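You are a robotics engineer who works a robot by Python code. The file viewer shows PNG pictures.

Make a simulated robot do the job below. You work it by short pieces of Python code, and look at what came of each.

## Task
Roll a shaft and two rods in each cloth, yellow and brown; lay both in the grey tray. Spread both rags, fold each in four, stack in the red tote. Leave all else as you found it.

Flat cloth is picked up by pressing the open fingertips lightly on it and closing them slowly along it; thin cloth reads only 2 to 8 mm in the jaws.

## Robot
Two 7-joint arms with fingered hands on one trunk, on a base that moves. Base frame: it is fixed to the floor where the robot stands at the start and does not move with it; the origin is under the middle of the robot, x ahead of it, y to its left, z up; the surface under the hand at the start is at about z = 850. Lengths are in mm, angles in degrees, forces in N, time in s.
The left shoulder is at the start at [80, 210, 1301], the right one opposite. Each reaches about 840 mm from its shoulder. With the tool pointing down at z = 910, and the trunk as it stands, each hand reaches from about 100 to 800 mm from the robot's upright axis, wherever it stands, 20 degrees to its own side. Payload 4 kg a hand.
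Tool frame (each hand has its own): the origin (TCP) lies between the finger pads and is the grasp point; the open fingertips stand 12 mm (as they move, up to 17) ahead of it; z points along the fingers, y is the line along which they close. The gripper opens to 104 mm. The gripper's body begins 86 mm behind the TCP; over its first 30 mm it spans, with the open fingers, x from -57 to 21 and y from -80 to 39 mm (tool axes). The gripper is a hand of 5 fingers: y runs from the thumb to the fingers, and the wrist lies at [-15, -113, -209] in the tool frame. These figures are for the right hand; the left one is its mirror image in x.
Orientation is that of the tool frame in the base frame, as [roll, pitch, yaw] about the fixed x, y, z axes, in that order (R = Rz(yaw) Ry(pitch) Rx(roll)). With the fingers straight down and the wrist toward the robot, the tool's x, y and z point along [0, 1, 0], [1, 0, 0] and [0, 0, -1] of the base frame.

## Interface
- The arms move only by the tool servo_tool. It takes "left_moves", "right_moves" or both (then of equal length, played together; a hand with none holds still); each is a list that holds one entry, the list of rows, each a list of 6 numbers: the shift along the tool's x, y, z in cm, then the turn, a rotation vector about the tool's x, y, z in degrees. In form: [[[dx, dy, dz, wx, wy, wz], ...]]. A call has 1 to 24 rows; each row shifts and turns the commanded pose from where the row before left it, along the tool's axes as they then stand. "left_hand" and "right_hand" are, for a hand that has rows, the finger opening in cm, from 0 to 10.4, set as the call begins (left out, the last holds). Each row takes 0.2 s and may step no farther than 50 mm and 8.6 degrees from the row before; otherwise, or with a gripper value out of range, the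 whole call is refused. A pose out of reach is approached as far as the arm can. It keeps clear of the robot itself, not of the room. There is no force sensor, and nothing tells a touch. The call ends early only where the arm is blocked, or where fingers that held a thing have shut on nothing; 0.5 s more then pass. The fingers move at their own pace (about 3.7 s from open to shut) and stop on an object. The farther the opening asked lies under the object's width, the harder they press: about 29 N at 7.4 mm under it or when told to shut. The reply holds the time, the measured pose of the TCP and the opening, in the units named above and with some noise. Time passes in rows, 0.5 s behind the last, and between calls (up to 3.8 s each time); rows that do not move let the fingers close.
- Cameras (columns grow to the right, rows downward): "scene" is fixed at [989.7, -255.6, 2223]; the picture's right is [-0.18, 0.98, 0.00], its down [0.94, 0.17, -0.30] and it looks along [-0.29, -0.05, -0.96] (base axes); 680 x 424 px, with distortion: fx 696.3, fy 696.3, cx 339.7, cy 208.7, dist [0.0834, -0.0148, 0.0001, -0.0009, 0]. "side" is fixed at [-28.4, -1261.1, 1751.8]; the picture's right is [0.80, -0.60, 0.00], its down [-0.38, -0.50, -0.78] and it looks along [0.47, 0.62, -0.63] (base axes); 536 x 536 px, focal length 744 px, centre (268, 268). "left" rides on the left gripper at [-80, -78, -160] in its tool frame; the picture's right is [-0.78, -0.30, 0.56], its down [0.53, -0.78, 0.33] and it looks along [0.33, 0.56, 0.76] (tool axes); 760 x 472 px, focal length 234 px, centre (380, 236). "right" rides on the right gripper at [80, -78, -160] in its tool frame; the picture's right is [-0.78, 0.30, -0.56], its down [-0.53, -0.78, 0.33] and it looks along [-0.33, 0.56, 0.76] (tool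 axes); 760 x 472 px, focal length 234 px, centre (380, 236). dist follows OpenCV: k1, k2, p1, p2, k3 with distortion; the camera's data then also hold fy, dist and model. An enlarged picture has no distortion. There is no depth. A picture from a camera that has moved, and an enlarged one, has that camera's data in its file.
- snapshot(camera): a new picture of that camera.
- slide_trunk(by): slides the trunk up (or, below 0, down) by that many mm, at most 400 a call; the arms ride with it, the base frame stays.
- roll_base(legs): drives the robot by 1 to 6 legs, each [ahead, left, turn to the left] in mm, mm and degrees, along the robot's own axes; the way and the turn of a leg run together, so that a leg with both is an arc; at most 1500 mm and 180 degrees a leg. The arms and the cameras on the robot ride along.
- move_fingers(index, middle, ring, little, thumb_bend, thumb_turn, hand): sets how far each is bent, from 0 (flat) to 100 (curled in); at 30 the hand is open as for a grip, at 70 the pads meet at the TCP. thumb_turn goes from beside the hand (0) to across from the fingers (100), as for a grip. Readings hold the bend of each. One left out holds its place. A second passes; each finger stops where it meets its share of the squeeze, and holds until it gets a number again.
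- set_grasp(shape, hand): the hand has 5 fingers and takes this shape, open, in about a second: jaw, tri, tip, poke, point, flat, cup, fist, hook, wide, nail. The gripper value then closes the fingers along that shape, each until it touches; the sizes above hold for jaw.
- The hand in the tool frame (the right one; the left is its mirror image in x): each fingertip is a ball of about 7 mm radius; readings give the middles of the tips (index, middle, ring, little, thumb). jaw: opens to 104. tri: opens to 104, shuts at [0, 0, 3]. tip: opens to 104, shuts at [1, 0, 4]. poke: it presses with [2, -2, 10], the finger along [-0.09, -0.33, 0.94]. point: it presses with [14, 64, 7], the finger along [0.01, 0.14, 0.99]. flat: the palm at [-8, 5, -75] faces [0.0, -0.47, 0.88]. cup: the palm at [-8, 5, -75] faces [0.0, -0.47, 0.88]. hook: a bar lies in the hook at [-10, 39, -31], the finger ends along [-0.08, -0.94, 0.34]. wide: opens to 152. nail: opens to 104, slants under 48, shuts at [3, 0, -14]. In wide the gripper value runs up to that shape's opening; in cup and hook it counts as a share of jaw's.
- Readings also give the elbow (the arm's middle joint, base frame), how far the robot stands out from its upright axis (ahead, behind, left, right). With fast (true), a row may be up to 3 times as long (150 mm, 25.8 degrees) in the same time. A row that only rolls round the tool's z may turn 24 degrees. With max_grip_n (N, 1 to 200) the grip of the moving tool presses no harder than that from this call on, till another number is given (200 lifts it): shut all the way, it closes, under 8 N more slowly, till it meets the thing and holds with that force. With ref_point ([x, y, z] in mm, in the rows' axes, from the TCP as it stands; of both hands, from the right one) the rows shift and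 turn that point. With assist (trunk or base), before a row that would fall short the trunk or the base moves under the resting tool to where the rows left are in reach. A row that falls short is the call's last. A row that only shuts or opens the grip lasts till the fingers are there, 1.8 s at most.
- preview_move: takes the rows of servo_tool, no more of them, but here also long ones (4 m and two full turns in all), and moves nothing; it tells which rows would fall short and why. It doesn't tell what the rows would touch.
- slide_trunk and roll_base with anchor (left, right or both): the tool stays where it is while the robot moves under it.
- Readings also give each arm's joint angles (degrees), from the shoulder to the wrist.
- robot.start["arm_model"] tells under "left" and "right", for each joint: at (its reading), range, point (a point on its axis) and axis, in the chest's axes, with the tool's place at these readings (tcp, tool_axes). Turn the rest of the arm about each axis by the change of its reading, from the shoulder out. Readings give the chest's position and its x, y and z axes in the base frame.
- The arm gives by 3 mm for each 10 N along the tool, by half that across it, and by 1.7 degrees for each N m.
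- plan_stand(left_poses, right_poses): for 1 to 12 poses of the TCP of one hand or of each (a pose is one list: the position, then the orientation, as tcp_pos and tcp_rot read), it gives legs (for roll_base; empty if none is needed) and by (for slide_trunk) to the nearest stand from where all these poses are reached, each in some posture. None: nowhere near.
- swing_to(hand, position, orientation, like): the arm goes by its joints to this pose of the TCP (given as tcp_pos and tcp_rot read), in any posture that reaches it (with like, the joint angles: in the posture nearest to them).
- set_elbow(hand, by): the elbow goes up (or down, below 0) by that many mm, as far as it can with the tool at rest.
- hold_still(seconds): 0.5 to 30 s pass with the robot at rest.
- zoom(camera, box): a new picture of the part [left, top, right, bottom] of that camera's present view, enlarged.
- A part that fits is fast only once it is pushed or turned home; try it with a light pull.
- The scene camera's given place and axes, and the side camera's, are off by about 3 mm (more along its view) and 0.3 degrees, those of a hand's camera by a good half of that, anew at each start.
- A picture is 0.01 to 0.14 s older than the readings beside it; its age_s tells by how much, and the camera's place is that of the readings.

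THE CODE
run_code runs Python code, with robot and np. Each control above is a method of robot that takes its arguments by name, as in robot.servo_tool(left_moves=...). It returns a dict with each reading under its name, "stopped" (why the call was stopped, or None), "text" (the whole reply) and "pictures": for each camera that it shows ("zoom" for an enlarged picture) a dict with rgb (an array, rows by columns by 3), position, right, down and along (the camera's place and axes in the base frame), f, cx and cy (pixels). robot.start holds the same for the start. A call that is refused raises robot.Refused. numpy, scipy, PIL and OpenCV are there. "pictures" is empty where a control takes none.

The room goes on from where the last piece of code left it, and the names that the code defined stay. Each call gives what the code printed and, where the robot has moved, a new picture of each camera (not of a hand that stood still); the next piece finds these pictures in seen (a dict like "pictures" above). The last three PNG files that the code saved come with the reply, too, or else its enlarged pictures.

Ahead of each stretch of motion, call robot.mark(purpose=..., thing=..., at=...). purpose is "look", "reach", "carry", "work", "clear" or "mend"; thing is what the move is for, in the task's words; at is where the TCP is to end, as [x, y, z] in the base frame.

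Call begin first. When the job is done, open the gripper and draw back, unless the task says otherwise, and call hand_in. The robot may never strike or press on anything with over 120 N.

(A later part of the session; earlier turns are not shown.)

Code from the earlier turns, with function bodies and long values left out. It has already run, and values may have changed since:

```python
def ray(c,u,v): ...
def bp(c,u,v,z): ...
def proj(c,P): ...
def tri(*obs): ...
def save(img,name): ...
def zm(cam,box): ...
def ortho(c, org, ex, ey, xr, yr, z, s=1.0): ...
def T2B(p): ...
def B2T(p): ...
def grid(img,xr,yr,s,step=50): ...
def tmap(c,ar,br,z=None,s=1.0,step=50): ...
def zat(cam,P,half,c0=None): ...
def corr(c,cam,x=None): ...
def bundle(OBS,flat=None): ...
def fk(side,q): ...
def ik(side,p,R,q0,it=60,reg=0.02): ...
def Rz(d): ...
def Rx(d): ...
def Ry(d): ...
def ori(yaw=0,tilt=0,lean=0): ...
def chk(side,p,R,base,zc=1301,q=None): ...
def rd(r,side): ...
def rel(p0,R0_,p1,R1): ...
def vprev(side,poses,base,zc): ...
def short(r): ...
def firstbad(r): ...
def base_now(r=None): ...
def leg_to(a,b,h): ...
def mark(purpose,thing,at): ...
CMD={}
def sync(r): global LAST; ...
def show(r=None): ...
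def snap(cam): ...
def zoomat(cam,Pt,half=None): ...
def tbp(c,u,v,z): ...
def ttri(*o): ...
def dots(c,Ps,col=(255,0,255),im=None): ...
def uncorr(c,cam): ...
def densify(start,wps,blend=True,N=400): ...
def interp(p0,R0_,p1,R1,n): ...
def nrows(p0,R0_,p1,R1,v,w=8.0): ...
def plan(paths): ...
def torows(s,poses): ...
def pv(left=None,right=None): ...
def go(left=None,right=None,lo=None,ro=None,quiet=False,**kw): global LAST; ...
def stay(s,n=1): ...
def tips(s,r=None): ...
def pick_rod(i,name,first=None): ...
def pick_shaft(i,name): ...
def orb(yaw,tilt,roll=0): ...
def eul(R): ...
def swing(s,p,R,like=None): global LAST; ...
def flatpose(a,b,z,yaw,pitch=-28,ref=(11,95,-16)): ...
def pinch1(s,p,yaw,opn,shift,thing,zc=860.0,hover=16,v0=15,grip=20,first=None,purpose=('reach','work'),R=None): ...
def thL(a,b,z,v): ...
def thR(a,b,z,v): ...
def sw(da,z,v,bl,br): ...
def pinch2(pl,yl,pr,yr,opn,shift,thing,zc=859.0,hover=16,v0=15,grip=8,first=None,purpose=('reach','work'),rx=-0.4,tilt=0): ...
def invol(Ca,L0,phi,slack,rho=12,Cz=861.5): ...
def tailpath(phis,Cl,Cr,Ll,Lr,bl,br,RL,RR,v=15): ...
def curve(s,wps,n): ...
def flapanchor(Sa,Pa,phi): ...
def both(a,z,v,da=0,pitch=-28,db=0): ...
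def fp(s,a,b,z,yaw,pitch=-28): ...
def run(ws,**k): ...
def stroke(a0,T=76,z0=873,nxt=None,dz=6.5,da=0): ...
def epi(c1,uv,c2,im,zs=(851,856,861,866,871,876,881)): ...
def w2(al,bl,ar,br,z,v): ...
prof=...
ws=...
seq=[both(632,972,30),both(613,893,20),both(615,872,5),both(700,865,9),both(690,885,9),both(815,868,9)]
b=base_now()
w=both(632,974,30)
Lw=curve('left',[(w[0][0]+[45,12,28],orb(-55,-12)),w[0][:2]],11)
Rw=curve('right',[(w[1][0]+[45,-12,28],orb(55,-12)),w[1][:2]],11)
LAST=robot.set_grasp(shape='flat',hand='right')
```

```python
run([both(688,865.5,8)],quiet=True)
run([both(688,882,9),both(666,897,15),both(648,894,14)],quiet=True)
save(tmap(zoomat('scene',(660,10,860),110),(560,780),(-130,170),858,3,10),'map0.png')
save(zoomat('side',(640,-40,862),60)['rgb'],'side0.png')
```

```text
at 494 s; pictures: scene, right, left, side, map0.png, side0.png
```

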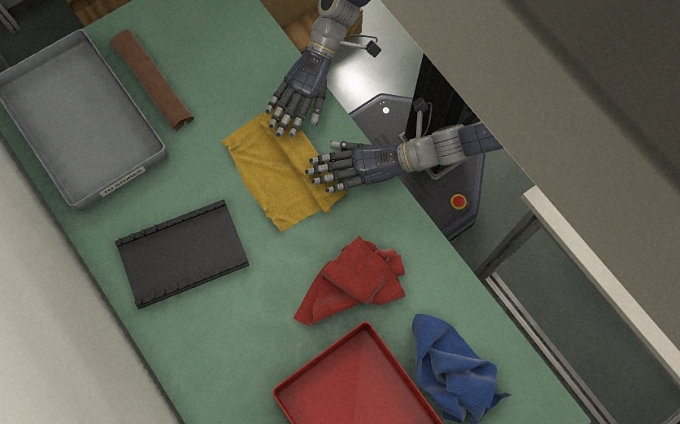

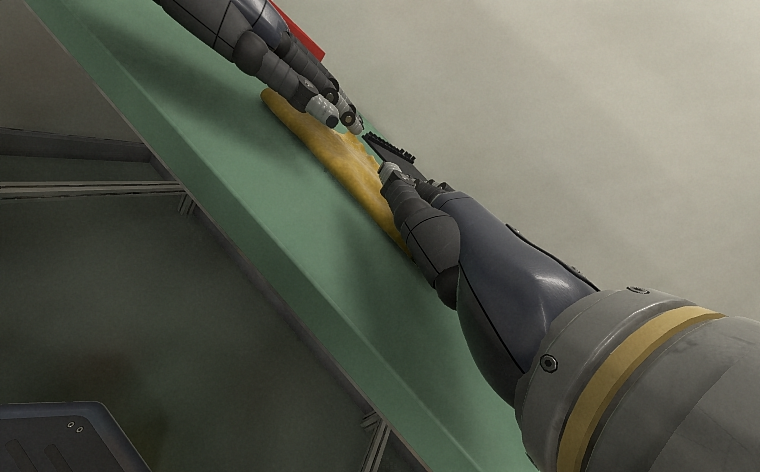

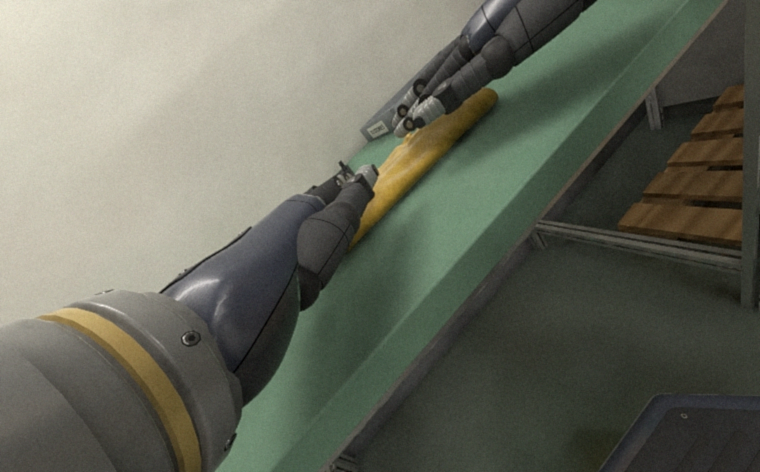

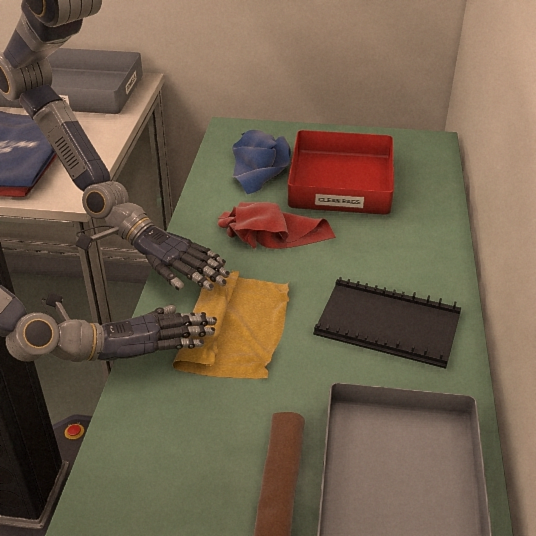

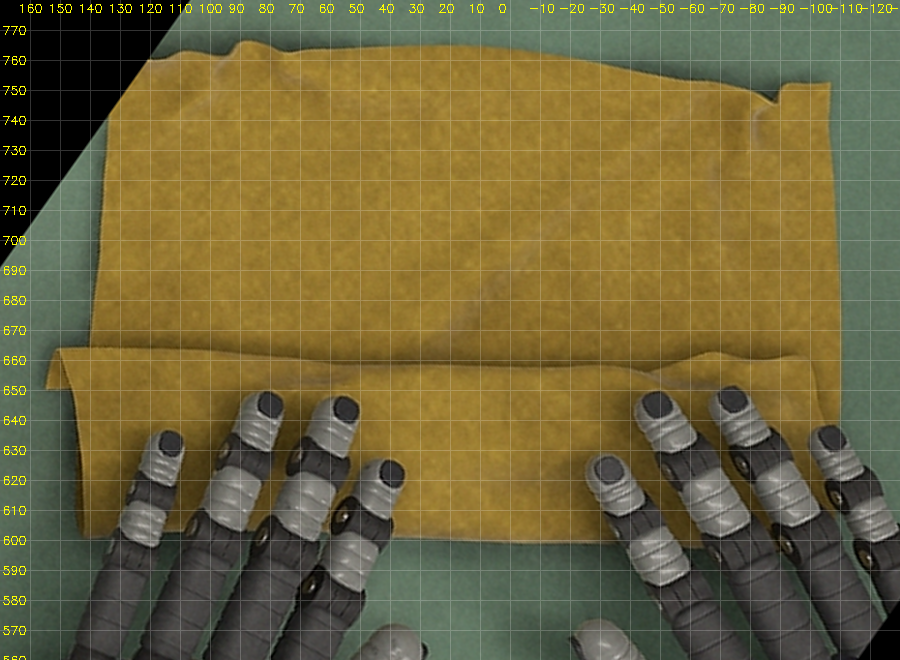

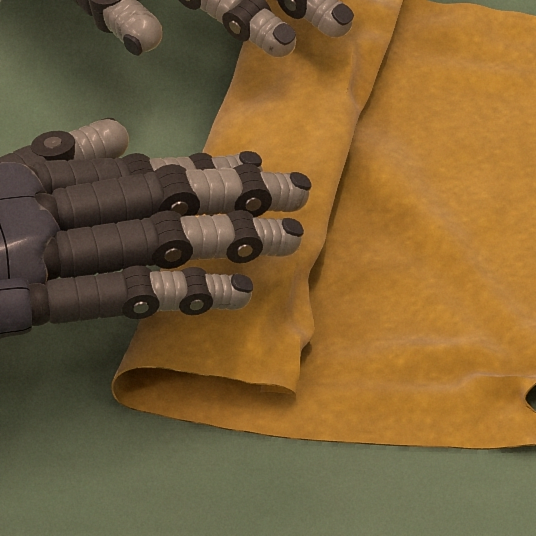

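```python
stroke(645,78,873.5,680)
save(tmap(zoomat('scene',(690,10,860),110),(590,800),(-130,170),858,3,10),'map0.png')
save(zoomat('side',(670,-40,862),60)['rgb'],'side0.png')
```

```text
[703.  870.7 723.7 877.4 725.  870.1 713.7 870.5 649.5 871.6] [703.9 870.6 723.9 869.2 724.8 869.2 714.3 869.6 648.7 869.6] [ 0.4 -2.5  1.9] [ 0.5 -1.4  1.3]
at 499 s; pictures: scene, right, left, side, map0.png, side0.png
```

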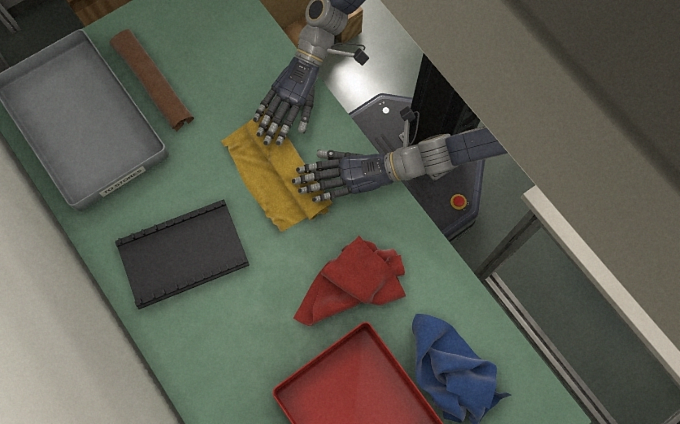

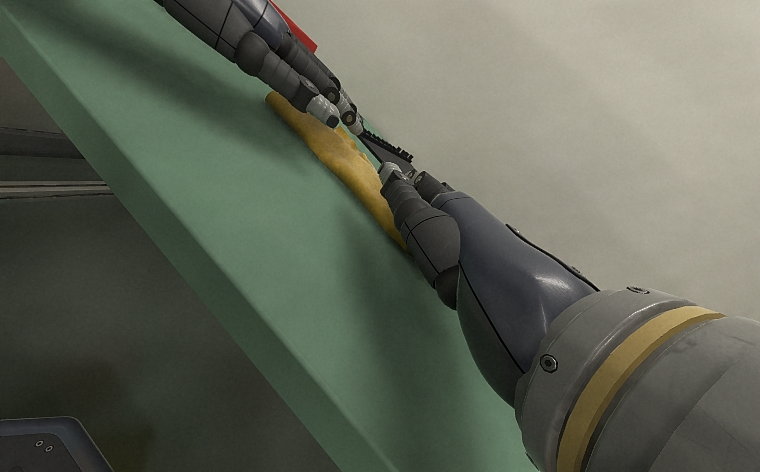

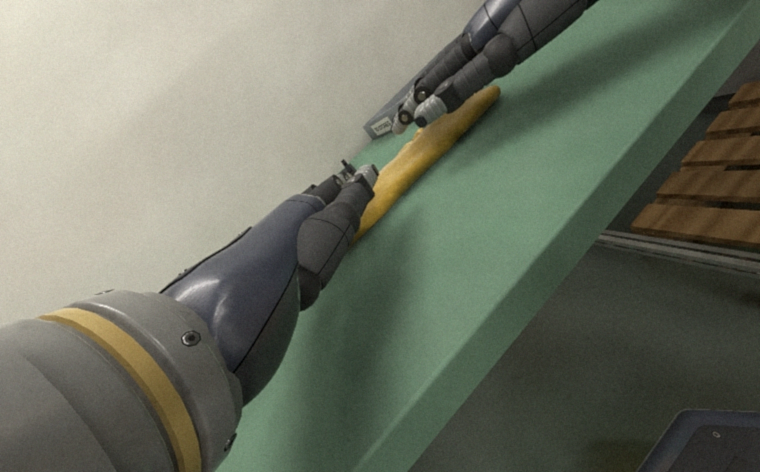

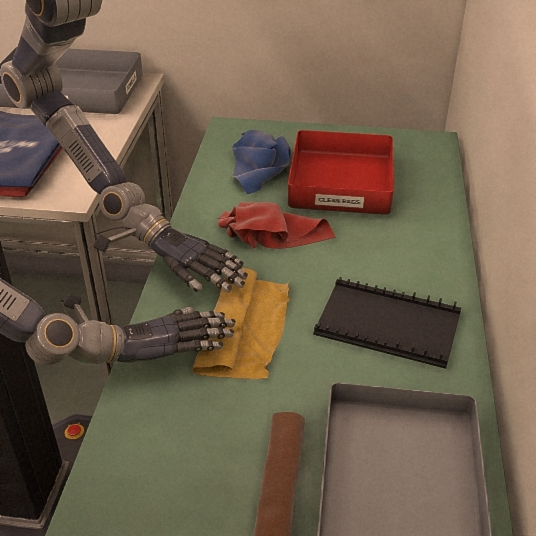

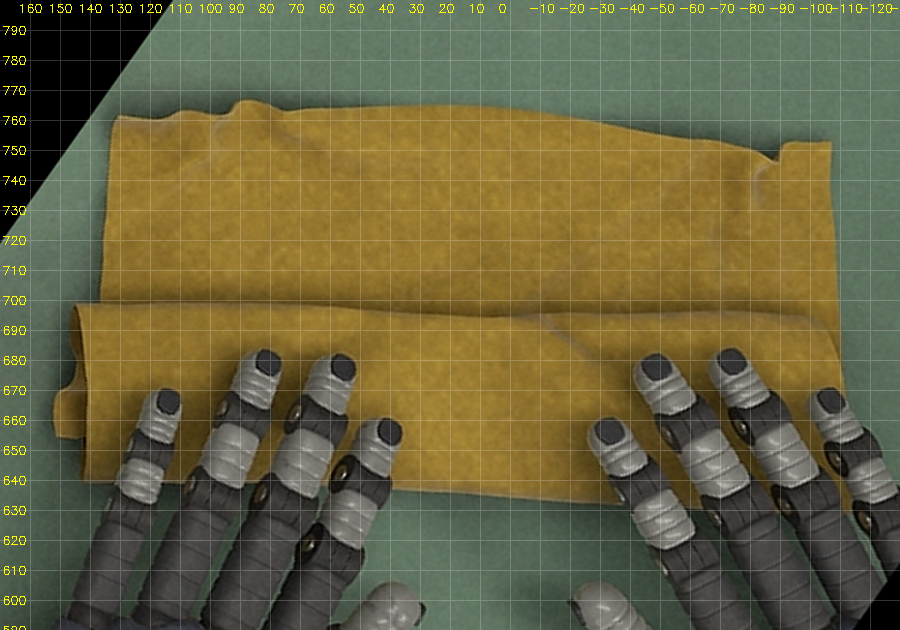

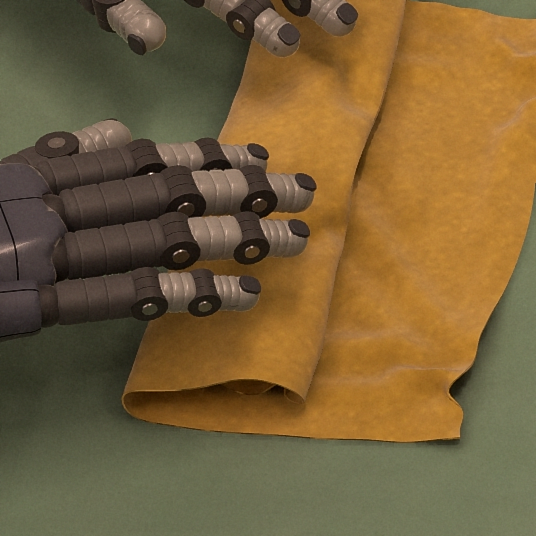

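```python
stroke(685,80,873.5,722,da=1)
save(tmap(zoomat('scene',(720,10,860),110),(620,830),(-130,170),858,3,10),'map0.png')
save(zoomat('side',(710,-50,862),50)['rgb'],'side0.png')
save(zoomat('scene',(705,130,862),30)['rgb'],'end.png')
```

```text
[743.4 868.6 763.8 869.1 765.9 869.3 754.6 869.7 690.5 870.8] [746.3 870.9 766.3 870.6 767.2 870.6 756.8 870.9 690.3 871.1] [ 0.2 -2.3  1.2] [ 0.2 -1.4  2.4]
at 504 s; pictures: scene, right, left, side, map0.png, side0.png, end.png
```

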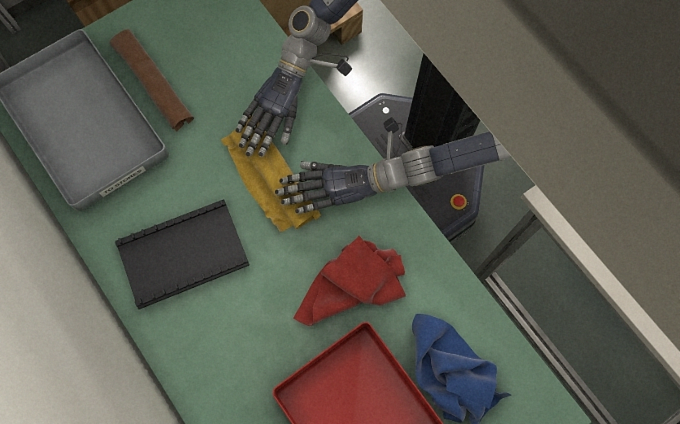

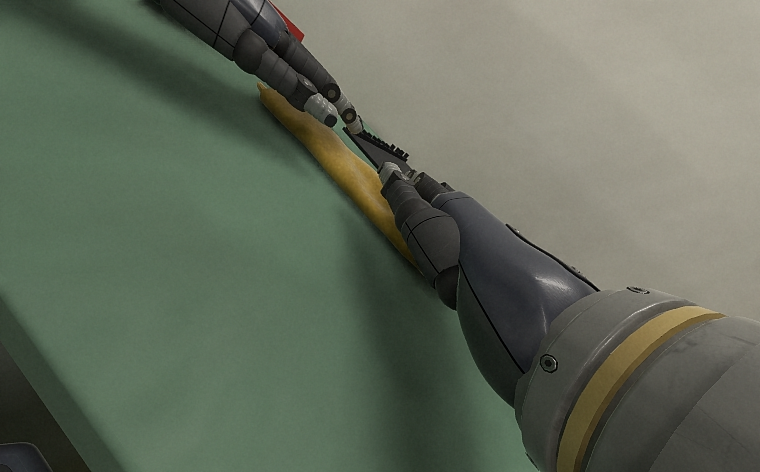

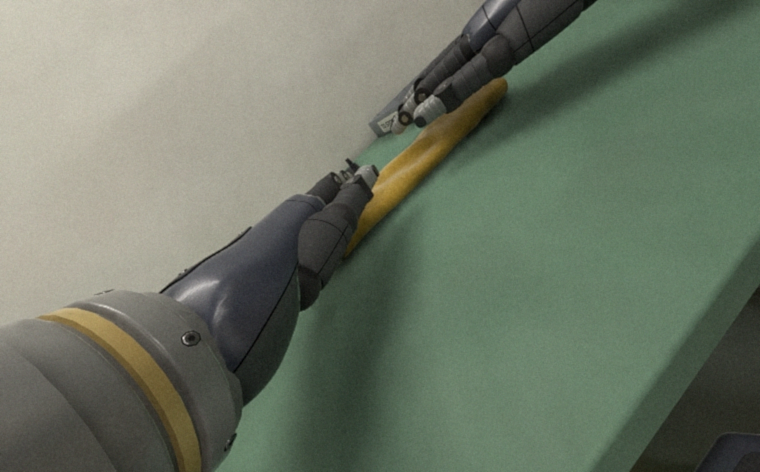

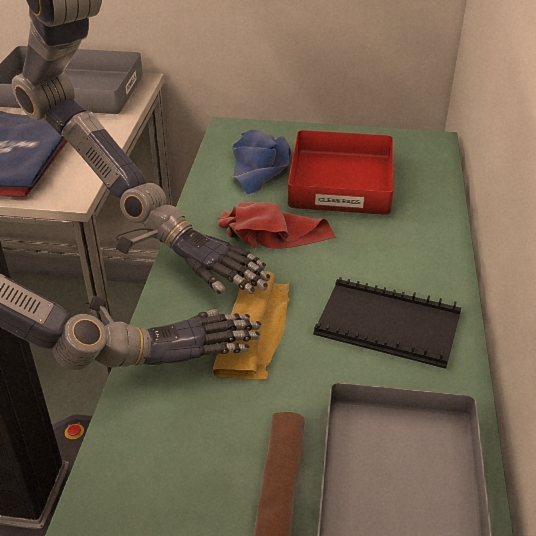

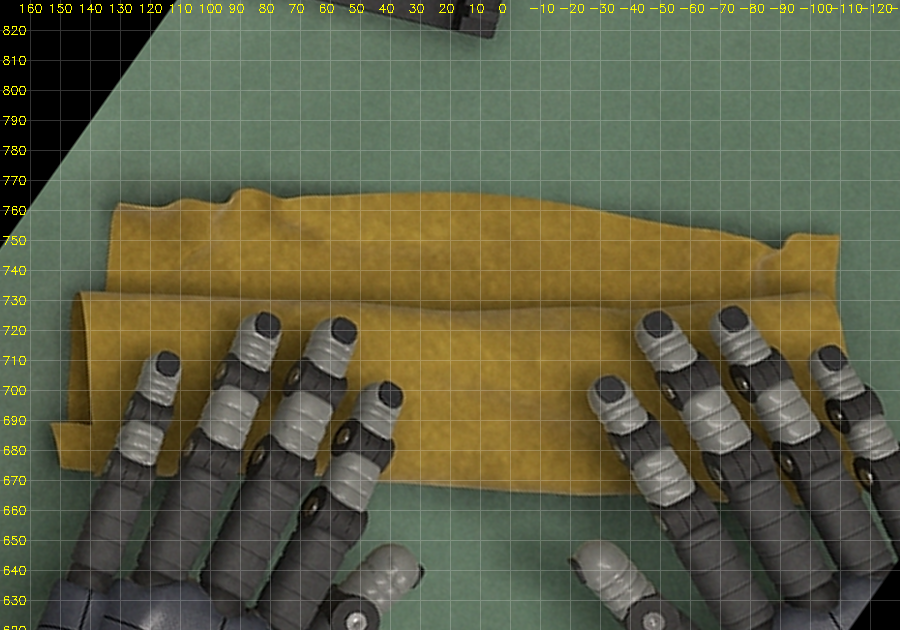

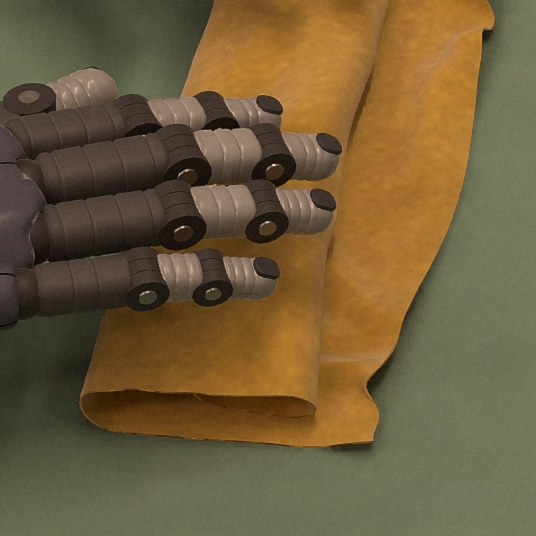

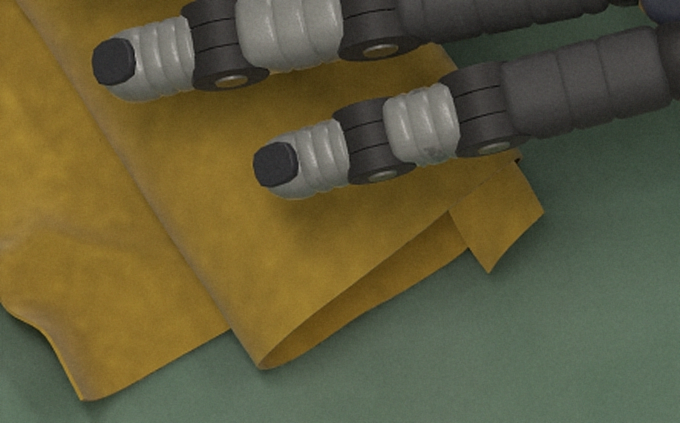

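```python
stroke(722,82,874,760,da=1)
save(tmap(zoomat('scene',(750,10,860),110),(650,860),(-130,170),858,3,10),'map0.png')
save(zoomat('side',(745,-50,862),50)['rgb'],'side0.png')
save(zoomat('scene',(740,130,862),30)['rgb'],'end.png')
```

```text
[783.8 870.  804.  867.8 805.3 867.9 794.1 868.5 728.8 869.1] [784.6 869.1 806.1 869.3 807.  869.4 796.5 869.9 731.7 871.2] [ 0.3 -1.  -0.1] [ 0.6 -1.9  1.1]
at 510 s; pictures: scene, right, left, side, map0.png, side0.png, end.png
```

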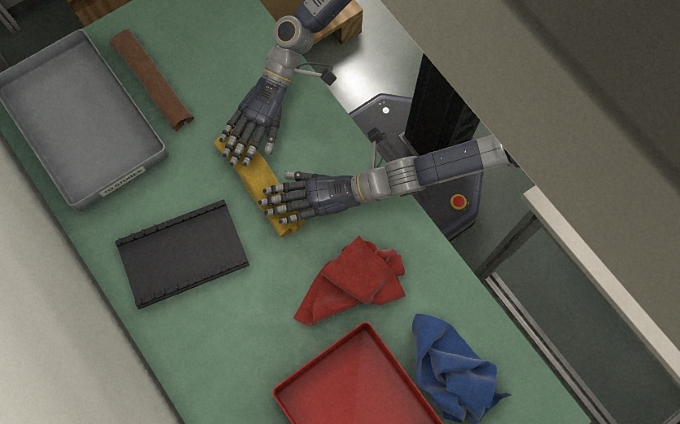

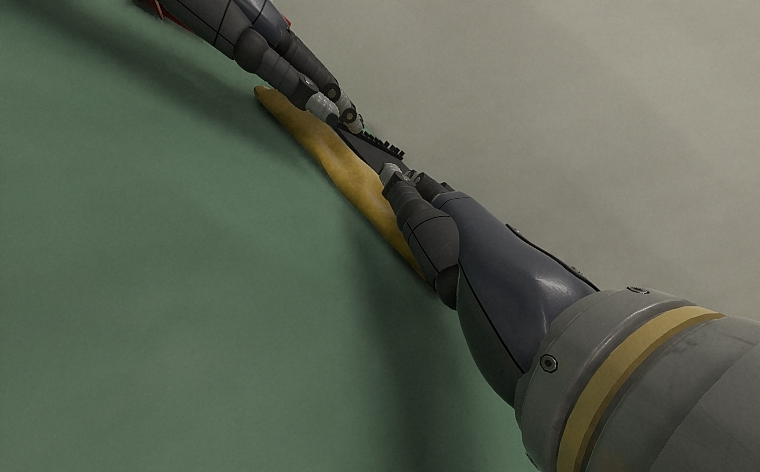

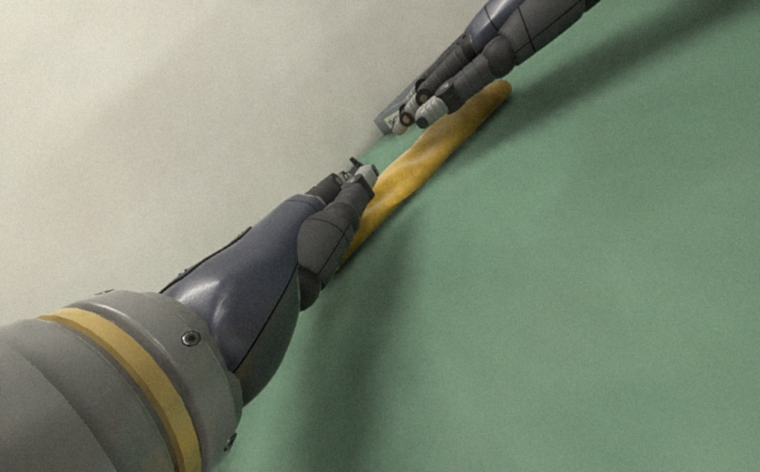

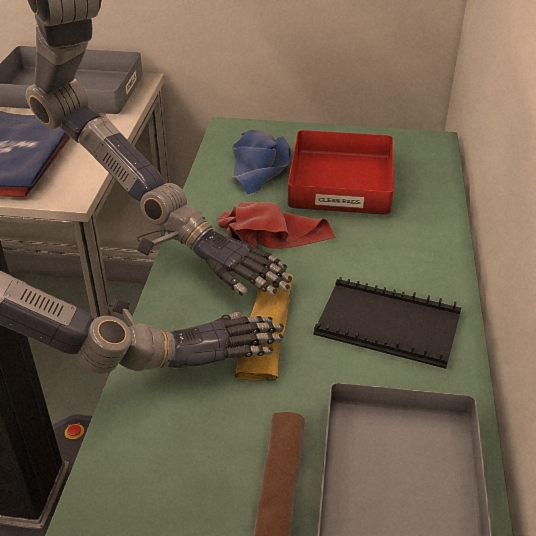

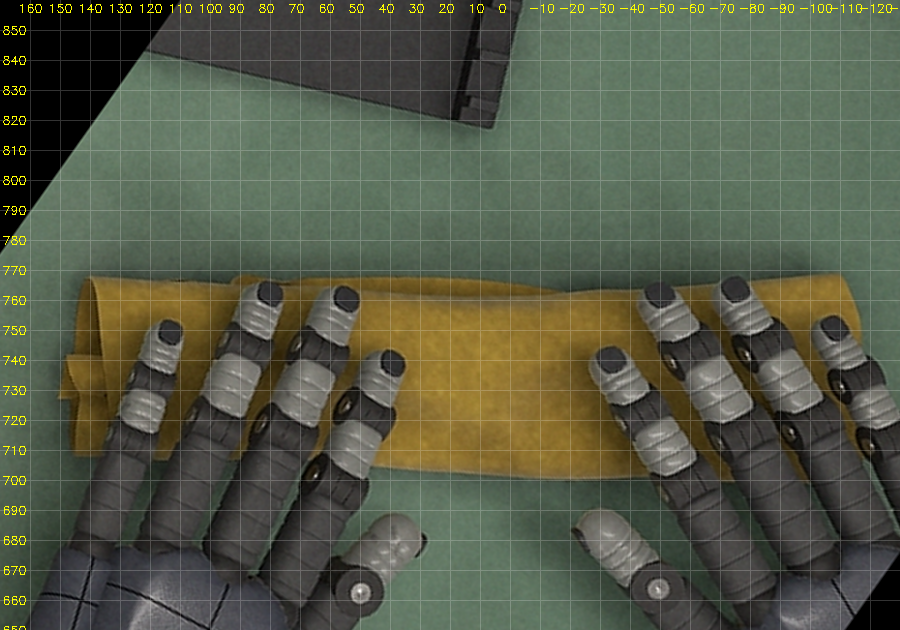

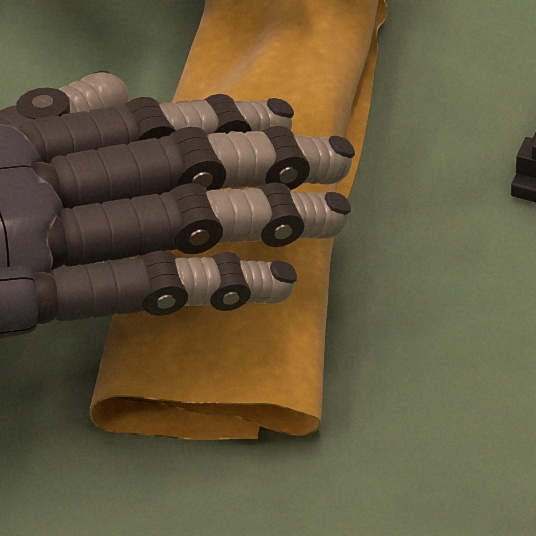

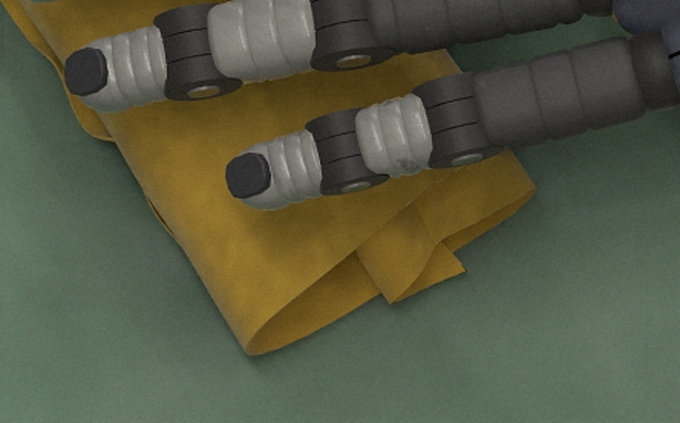

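```python
stroke(758,72,874.5,None,dz=6,da=1)
mark('clear','yellow roll',(700,150,930))
run([both(828,886,9),both(805,925,20),both(790,985,25)],quiet=True)
save(tmap(zoomat('scene',(770,10,860),110),(670,860),(-130,170),858,3,10),'map0.png')
save(zoomat('side',(770,-20,862),60)['rgb'],'side0.png')
save(zoomat('scene',(770,130,862),30)['rgb'],'end.png'); show()
```

```text
[809.3 868.5 830.1 870.3 831.5 870.4 820.2 870.9 755.8 872.1] [811.8 867.3 832.3 869.9 833.1 869.9 822.7 870.3 758.3 871. ] [ 0.6 -2.3  1.1] [ 0.9 -1.3  0.5]
t 514.7 stopped None base [295.7  12.9  -0.3] chest z 1351.0
  left [709.8  99.3 919. ] err [-0.7 -1.2  0.3] [-0.   0.1  0.1] open 96.0 q [-51.4, -27.7, 26.1, 103.1, 20.8, -13.3, -9.5] elb [ 274.1  337.8 1094. ]
  right [710.9 -64.5 918.7] err [ 0.5 -2.   0. ] [ 0.  -0.1  0.1] open 0.0 q [13.8, -23.3, -14.3, 102.4, 51.7, -30.3, -66.0] elb [ 243. -171. 1083.]
at 515 s; pictures: scene, right, left, side, map0.png, side0.png, end.png
```

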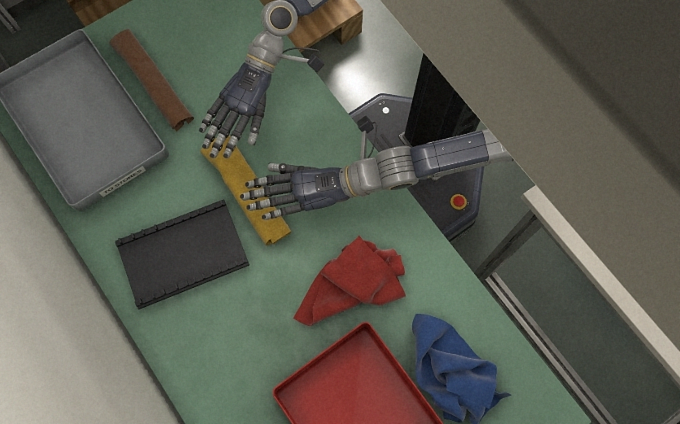

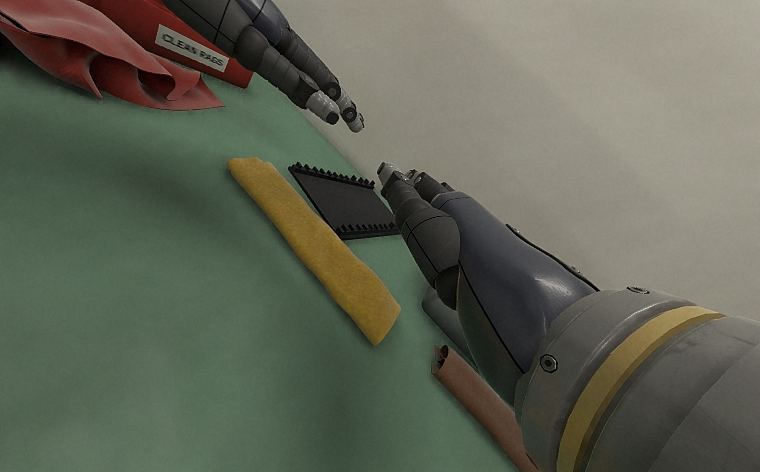

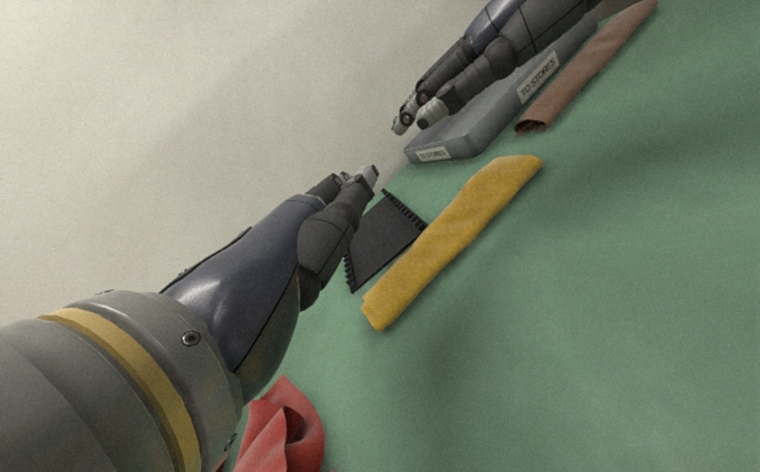

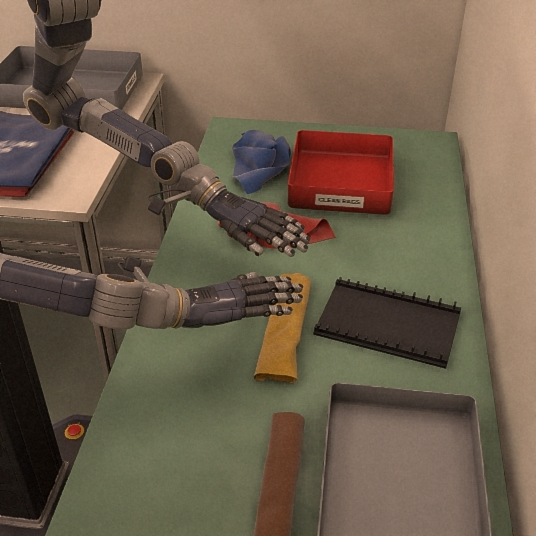

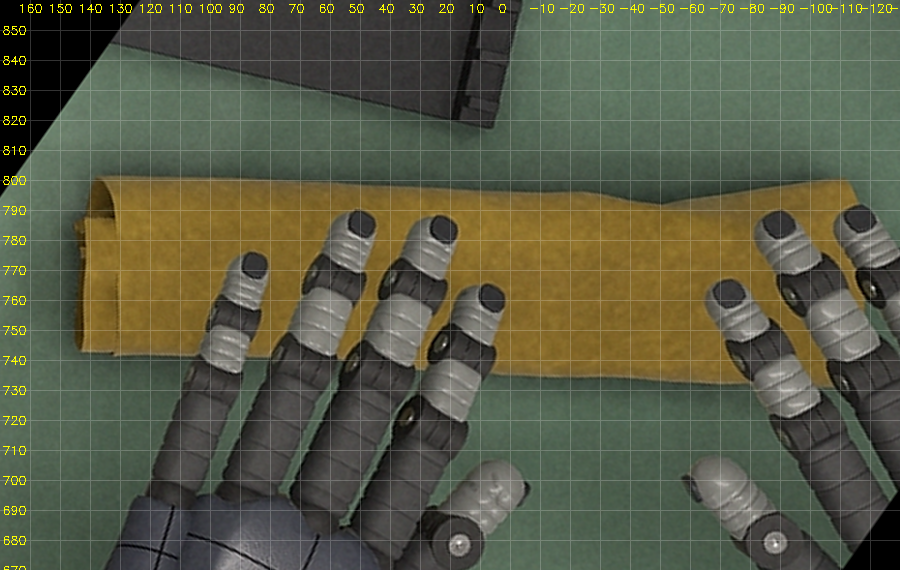

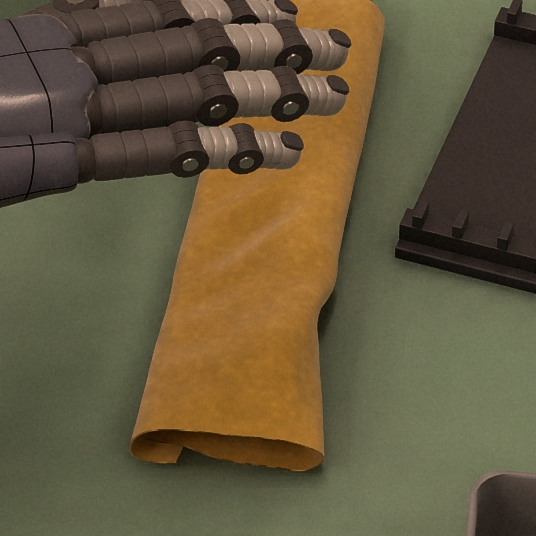

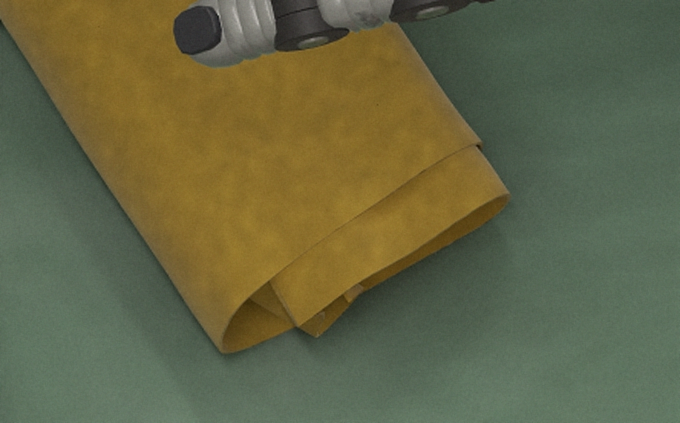

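```python
b=base_now()
for a in (985,1000,1010):
    q,e,P=chk('right',(a,-305,866),ori(0,0),b,1351,np.array([0,40,-10,40,10,-50,-10.])); print(a,q.round(),round(e))
mark('reach','yellow roll',(767,24,862))
LAST=robot.set_grasp(shape='jaw',hand='right')
RB=ori(-2,0); pg=np.array([766.5,25,862.0])
Lw=curve('left',[((690,190,960),orb(-30,-22)),((620,290,990),orb(-35,-10))],12)
Rw=curve('right',[((735,-30,945),orb(12,-12)),((764,22,935),RB),(pg+[0,0,30],RB)],12)
assert pv(Lw,Rw+[]) and pv(right=Rw+[(pg,RB)])
go(left=Lw,right=Rw,ro=60)
print(tips('right'))
save(zoomat('right',pg,120)['rgb'],'right.png'); save(zoomat('side',pg,60)['rgb'],'side.png')
```

```text
985 [ 14.  52.  -4.  20.  17. -36. -22.] 0
1000 [ 13.  59.  -3.   7.  18. -31. -25.] 0
1010 [ 13.  64.  -1.   3.  20. -26. -27.] 61
preview: every row is in reach
preview: every row is in reach
t 519.3 stopped None base [295.7  12.9  -0.3] chest z 1351.1
  left [620.2 289.1 990.3] err [ 0.2 -0.9  0.3] [-0.1  0.1 -0. ] open 96.0 q [-57.9, -65.9, 54.0, 122.6, 69.2, -33.7, -35.6] elb [ 217.   449.6 1239. ]
  right [766.7  23.5 893.5] err [ 0.2 -1.5  1.5] [0.2 0.1 0.2] open 59.7 q [88.9, -34.6, -95.5, 82.4, -43.1, -50.7, 15.0] elb [ 353.9  -29.7 1103. ]
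[[803.8  27.9 889.8]
 [803.4  11.9 890.7]
 [803.6  -4.5 894. ]
 [805.5 -19.5 906.3]
 [729.9  24.9 890.7]]
at 519 s; pictures: scene, right, left, side, right.png, side.png
```

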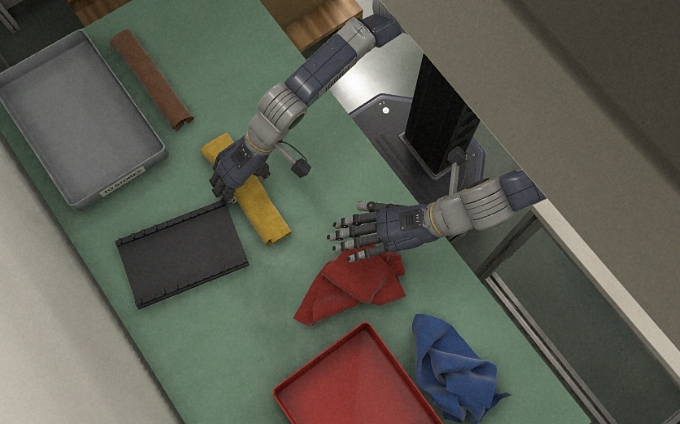

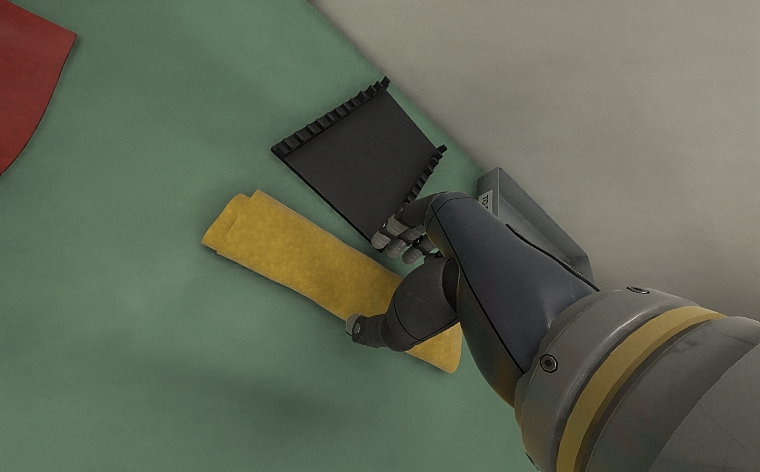

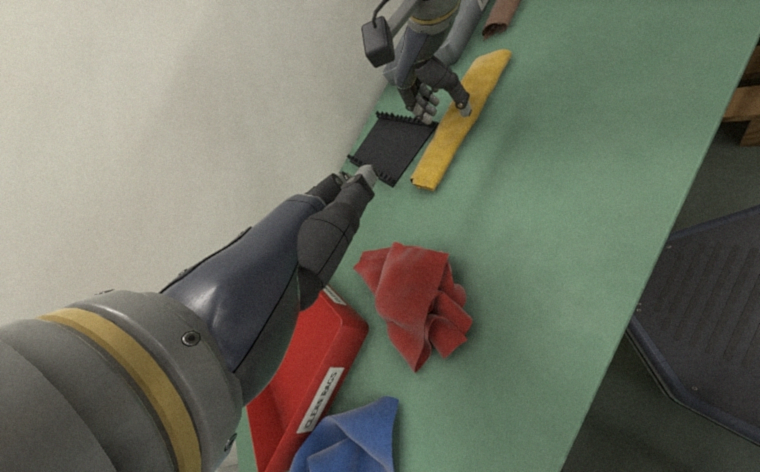

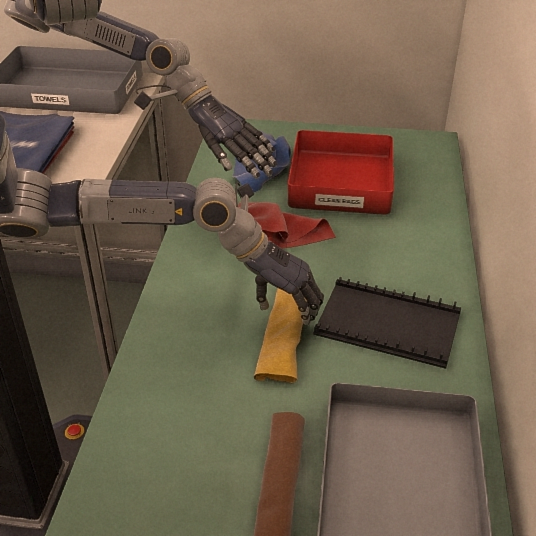

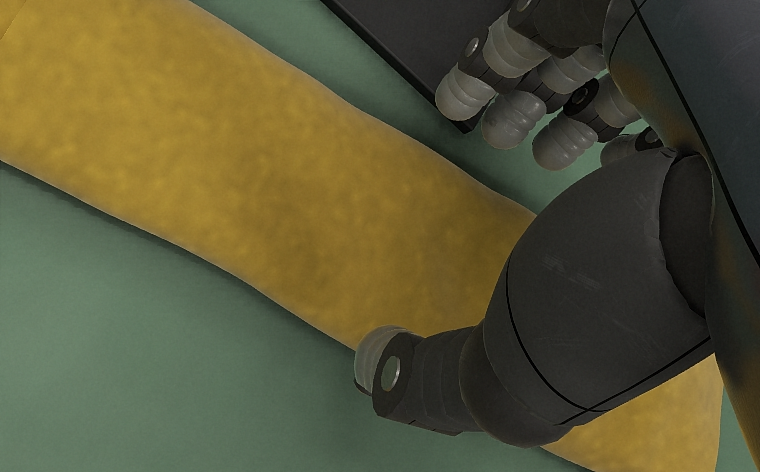

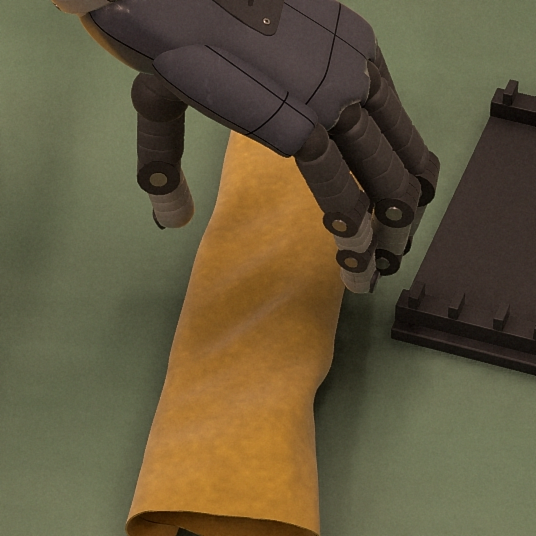

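```python
RT=ori(-3,0)
route=[(pg,RB),(pg+[-5,0,30],RB),((745,-20,945),RB),((750,-130,965),RB),((810,-250,970),RT),((920,-305,965),RT),((985,-308,935),RT),((995,-308,866),RT)]
pv(right=route)
r=robot.preview_move(right_moves=[torows('right',route)]); print(r['text'])
```

```text
preview: right hand would fall short: row 5, 6, 7, 8 (row 5: joint 1 at its end (1 is at the shoulder); short by 89.0 mm and 0.0 degrees; another posture of the arm reaches the last pose; with assist the robot looks for a place from which the rows are in reach)
right hand would fall short: row 5, 6, 7, 8 (row 5: joint 1 at its end (1 is at the shoulder); short by 89.0 mm and 0.0 degrees; another posture of the arm reaches the last pose; with assist the robot looks for a place from which the rows are in reach)
right fingertips at the last pose, as now bent (base frame): [[528.0, -939.0, 863.0], [515.0, -951.0, 863.0], [504.0, -962.0, 867.0], [495.0, -974.0, 879.0], [473.0, -889.0, 864.0]]
at 519 s; pictures: scene, side
```

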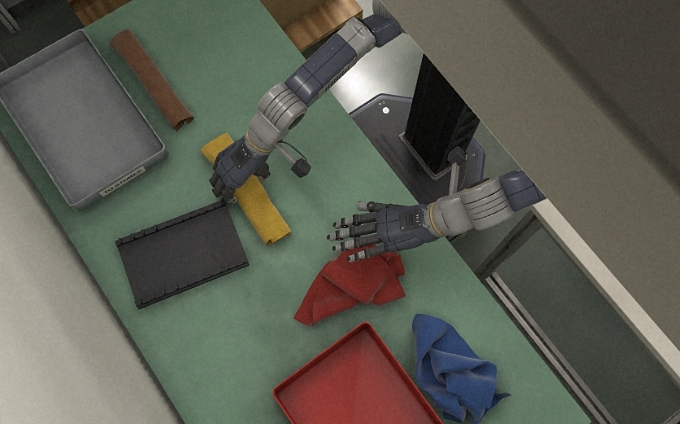

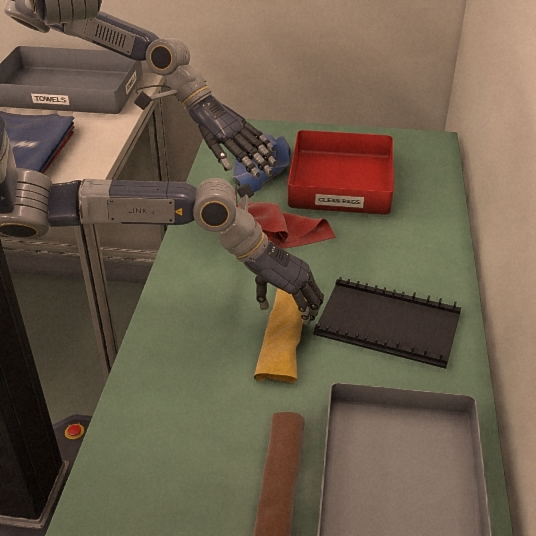

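```python
for mid in ([((720,-30,945),RB),((680,-150,965),RB),((690,-280,970),RT),((780,-320,970),RT),((880,-315,965),RT)],
            [((700,-30,945),RB),((640,-150,965),RB),((640,-280,970),RT),((740,-340,970),RT),((860,-325,965),RT)],
            [((745,-20,945),ori(5,0)),((750,-130,965),ori(15,0)),((810,-250,970),ori(15,0)),((920,-305,965),RT)]):
    route=[(pg,RB),(pg+[-5,0,30],RB)]+mid+[((985,-308,935),RT),((995,-308,866),RT)]
    pv(right=route)
for q0_ in ([20,10,-20,85,-20,-60,30],[-20,10,20,85,-20,-60,30],[0,5,0,85,-30,-60,30]):
    q,e,P=chk('right',CMD['right'][0],RB,b,1351,np.array(q0_,float)); print(q.round(),round(e),P[3].round())
```

```text
preview: every row is in reach
preview: every row is in reach
preview: right hand would fall short: row 5, 6, 7, 8 (row 5: joint 1 at its end (1 is at the shoulder); short by 116.0 mm and 0.0 degrees; another posture of the arm reaches the last pose; with assist the robot looks for a place from which the rows are in reach)
[ -6.  17. -40.  81. -17. -70.  52.] 0 [ 447. -202. 1060.]
[-41.  14.   4.  81. -25. -66.  42.] 0 [ 412. -161. 1055.]
[-22.  15. -19.  81. -21. -68.  47.] 0 [ 428. -181. 1056.]
at 519 s; pictures: scene, side
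```

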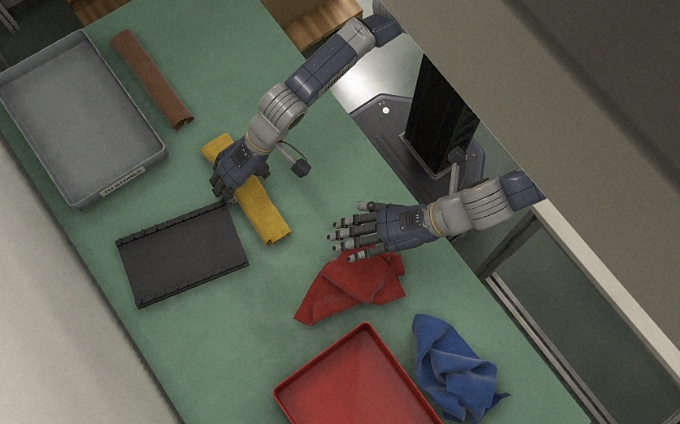

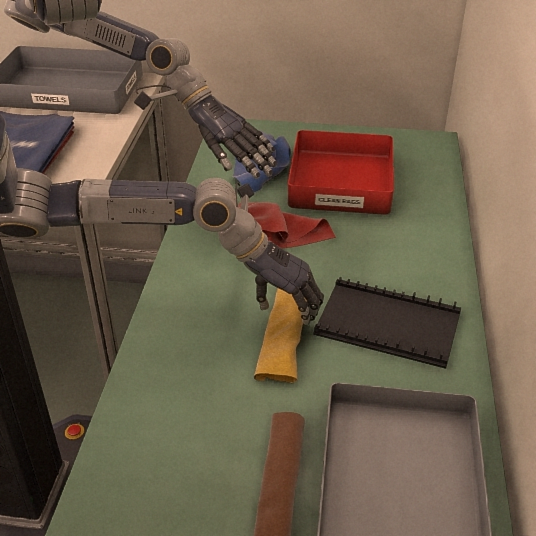

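```python
pg=np.array([766.5,25,861.0])
go(right=[(pg+[0,0,12],RB,9),(pg,RB,4)],quiet=True); print(tips('right')[[0,1,4]])
save(zoomat('side',pg,60)['rgb'],'side0.png')
go(right=stay('right',1),ro=0,max_grip_n=20,quiet=True); go(right=stay('right',3),quiet=True)
print(LAST['right_opening'],tips('right'))
save(zoomat('side',pg+[0,-30,0],60)['rgb'],'side.png'); save(zoomat('right',pg,150)['rgb'],'right.png')
```

```text
[[803.7  27.9 860.3]
 [803.3  11.9 861.3]
 [729.8  24.9 860.9]]
15.3 [[776.6  29.9 866.2]
 [775.7  14.  866.8]
 [778.8  -2.9 868.8]
 [775.3 -19.1 880.7]
 [751.1  26.7 867.4]]
at 525 s; pictures: scene, right, side, side0.png, side.png, right.png
```

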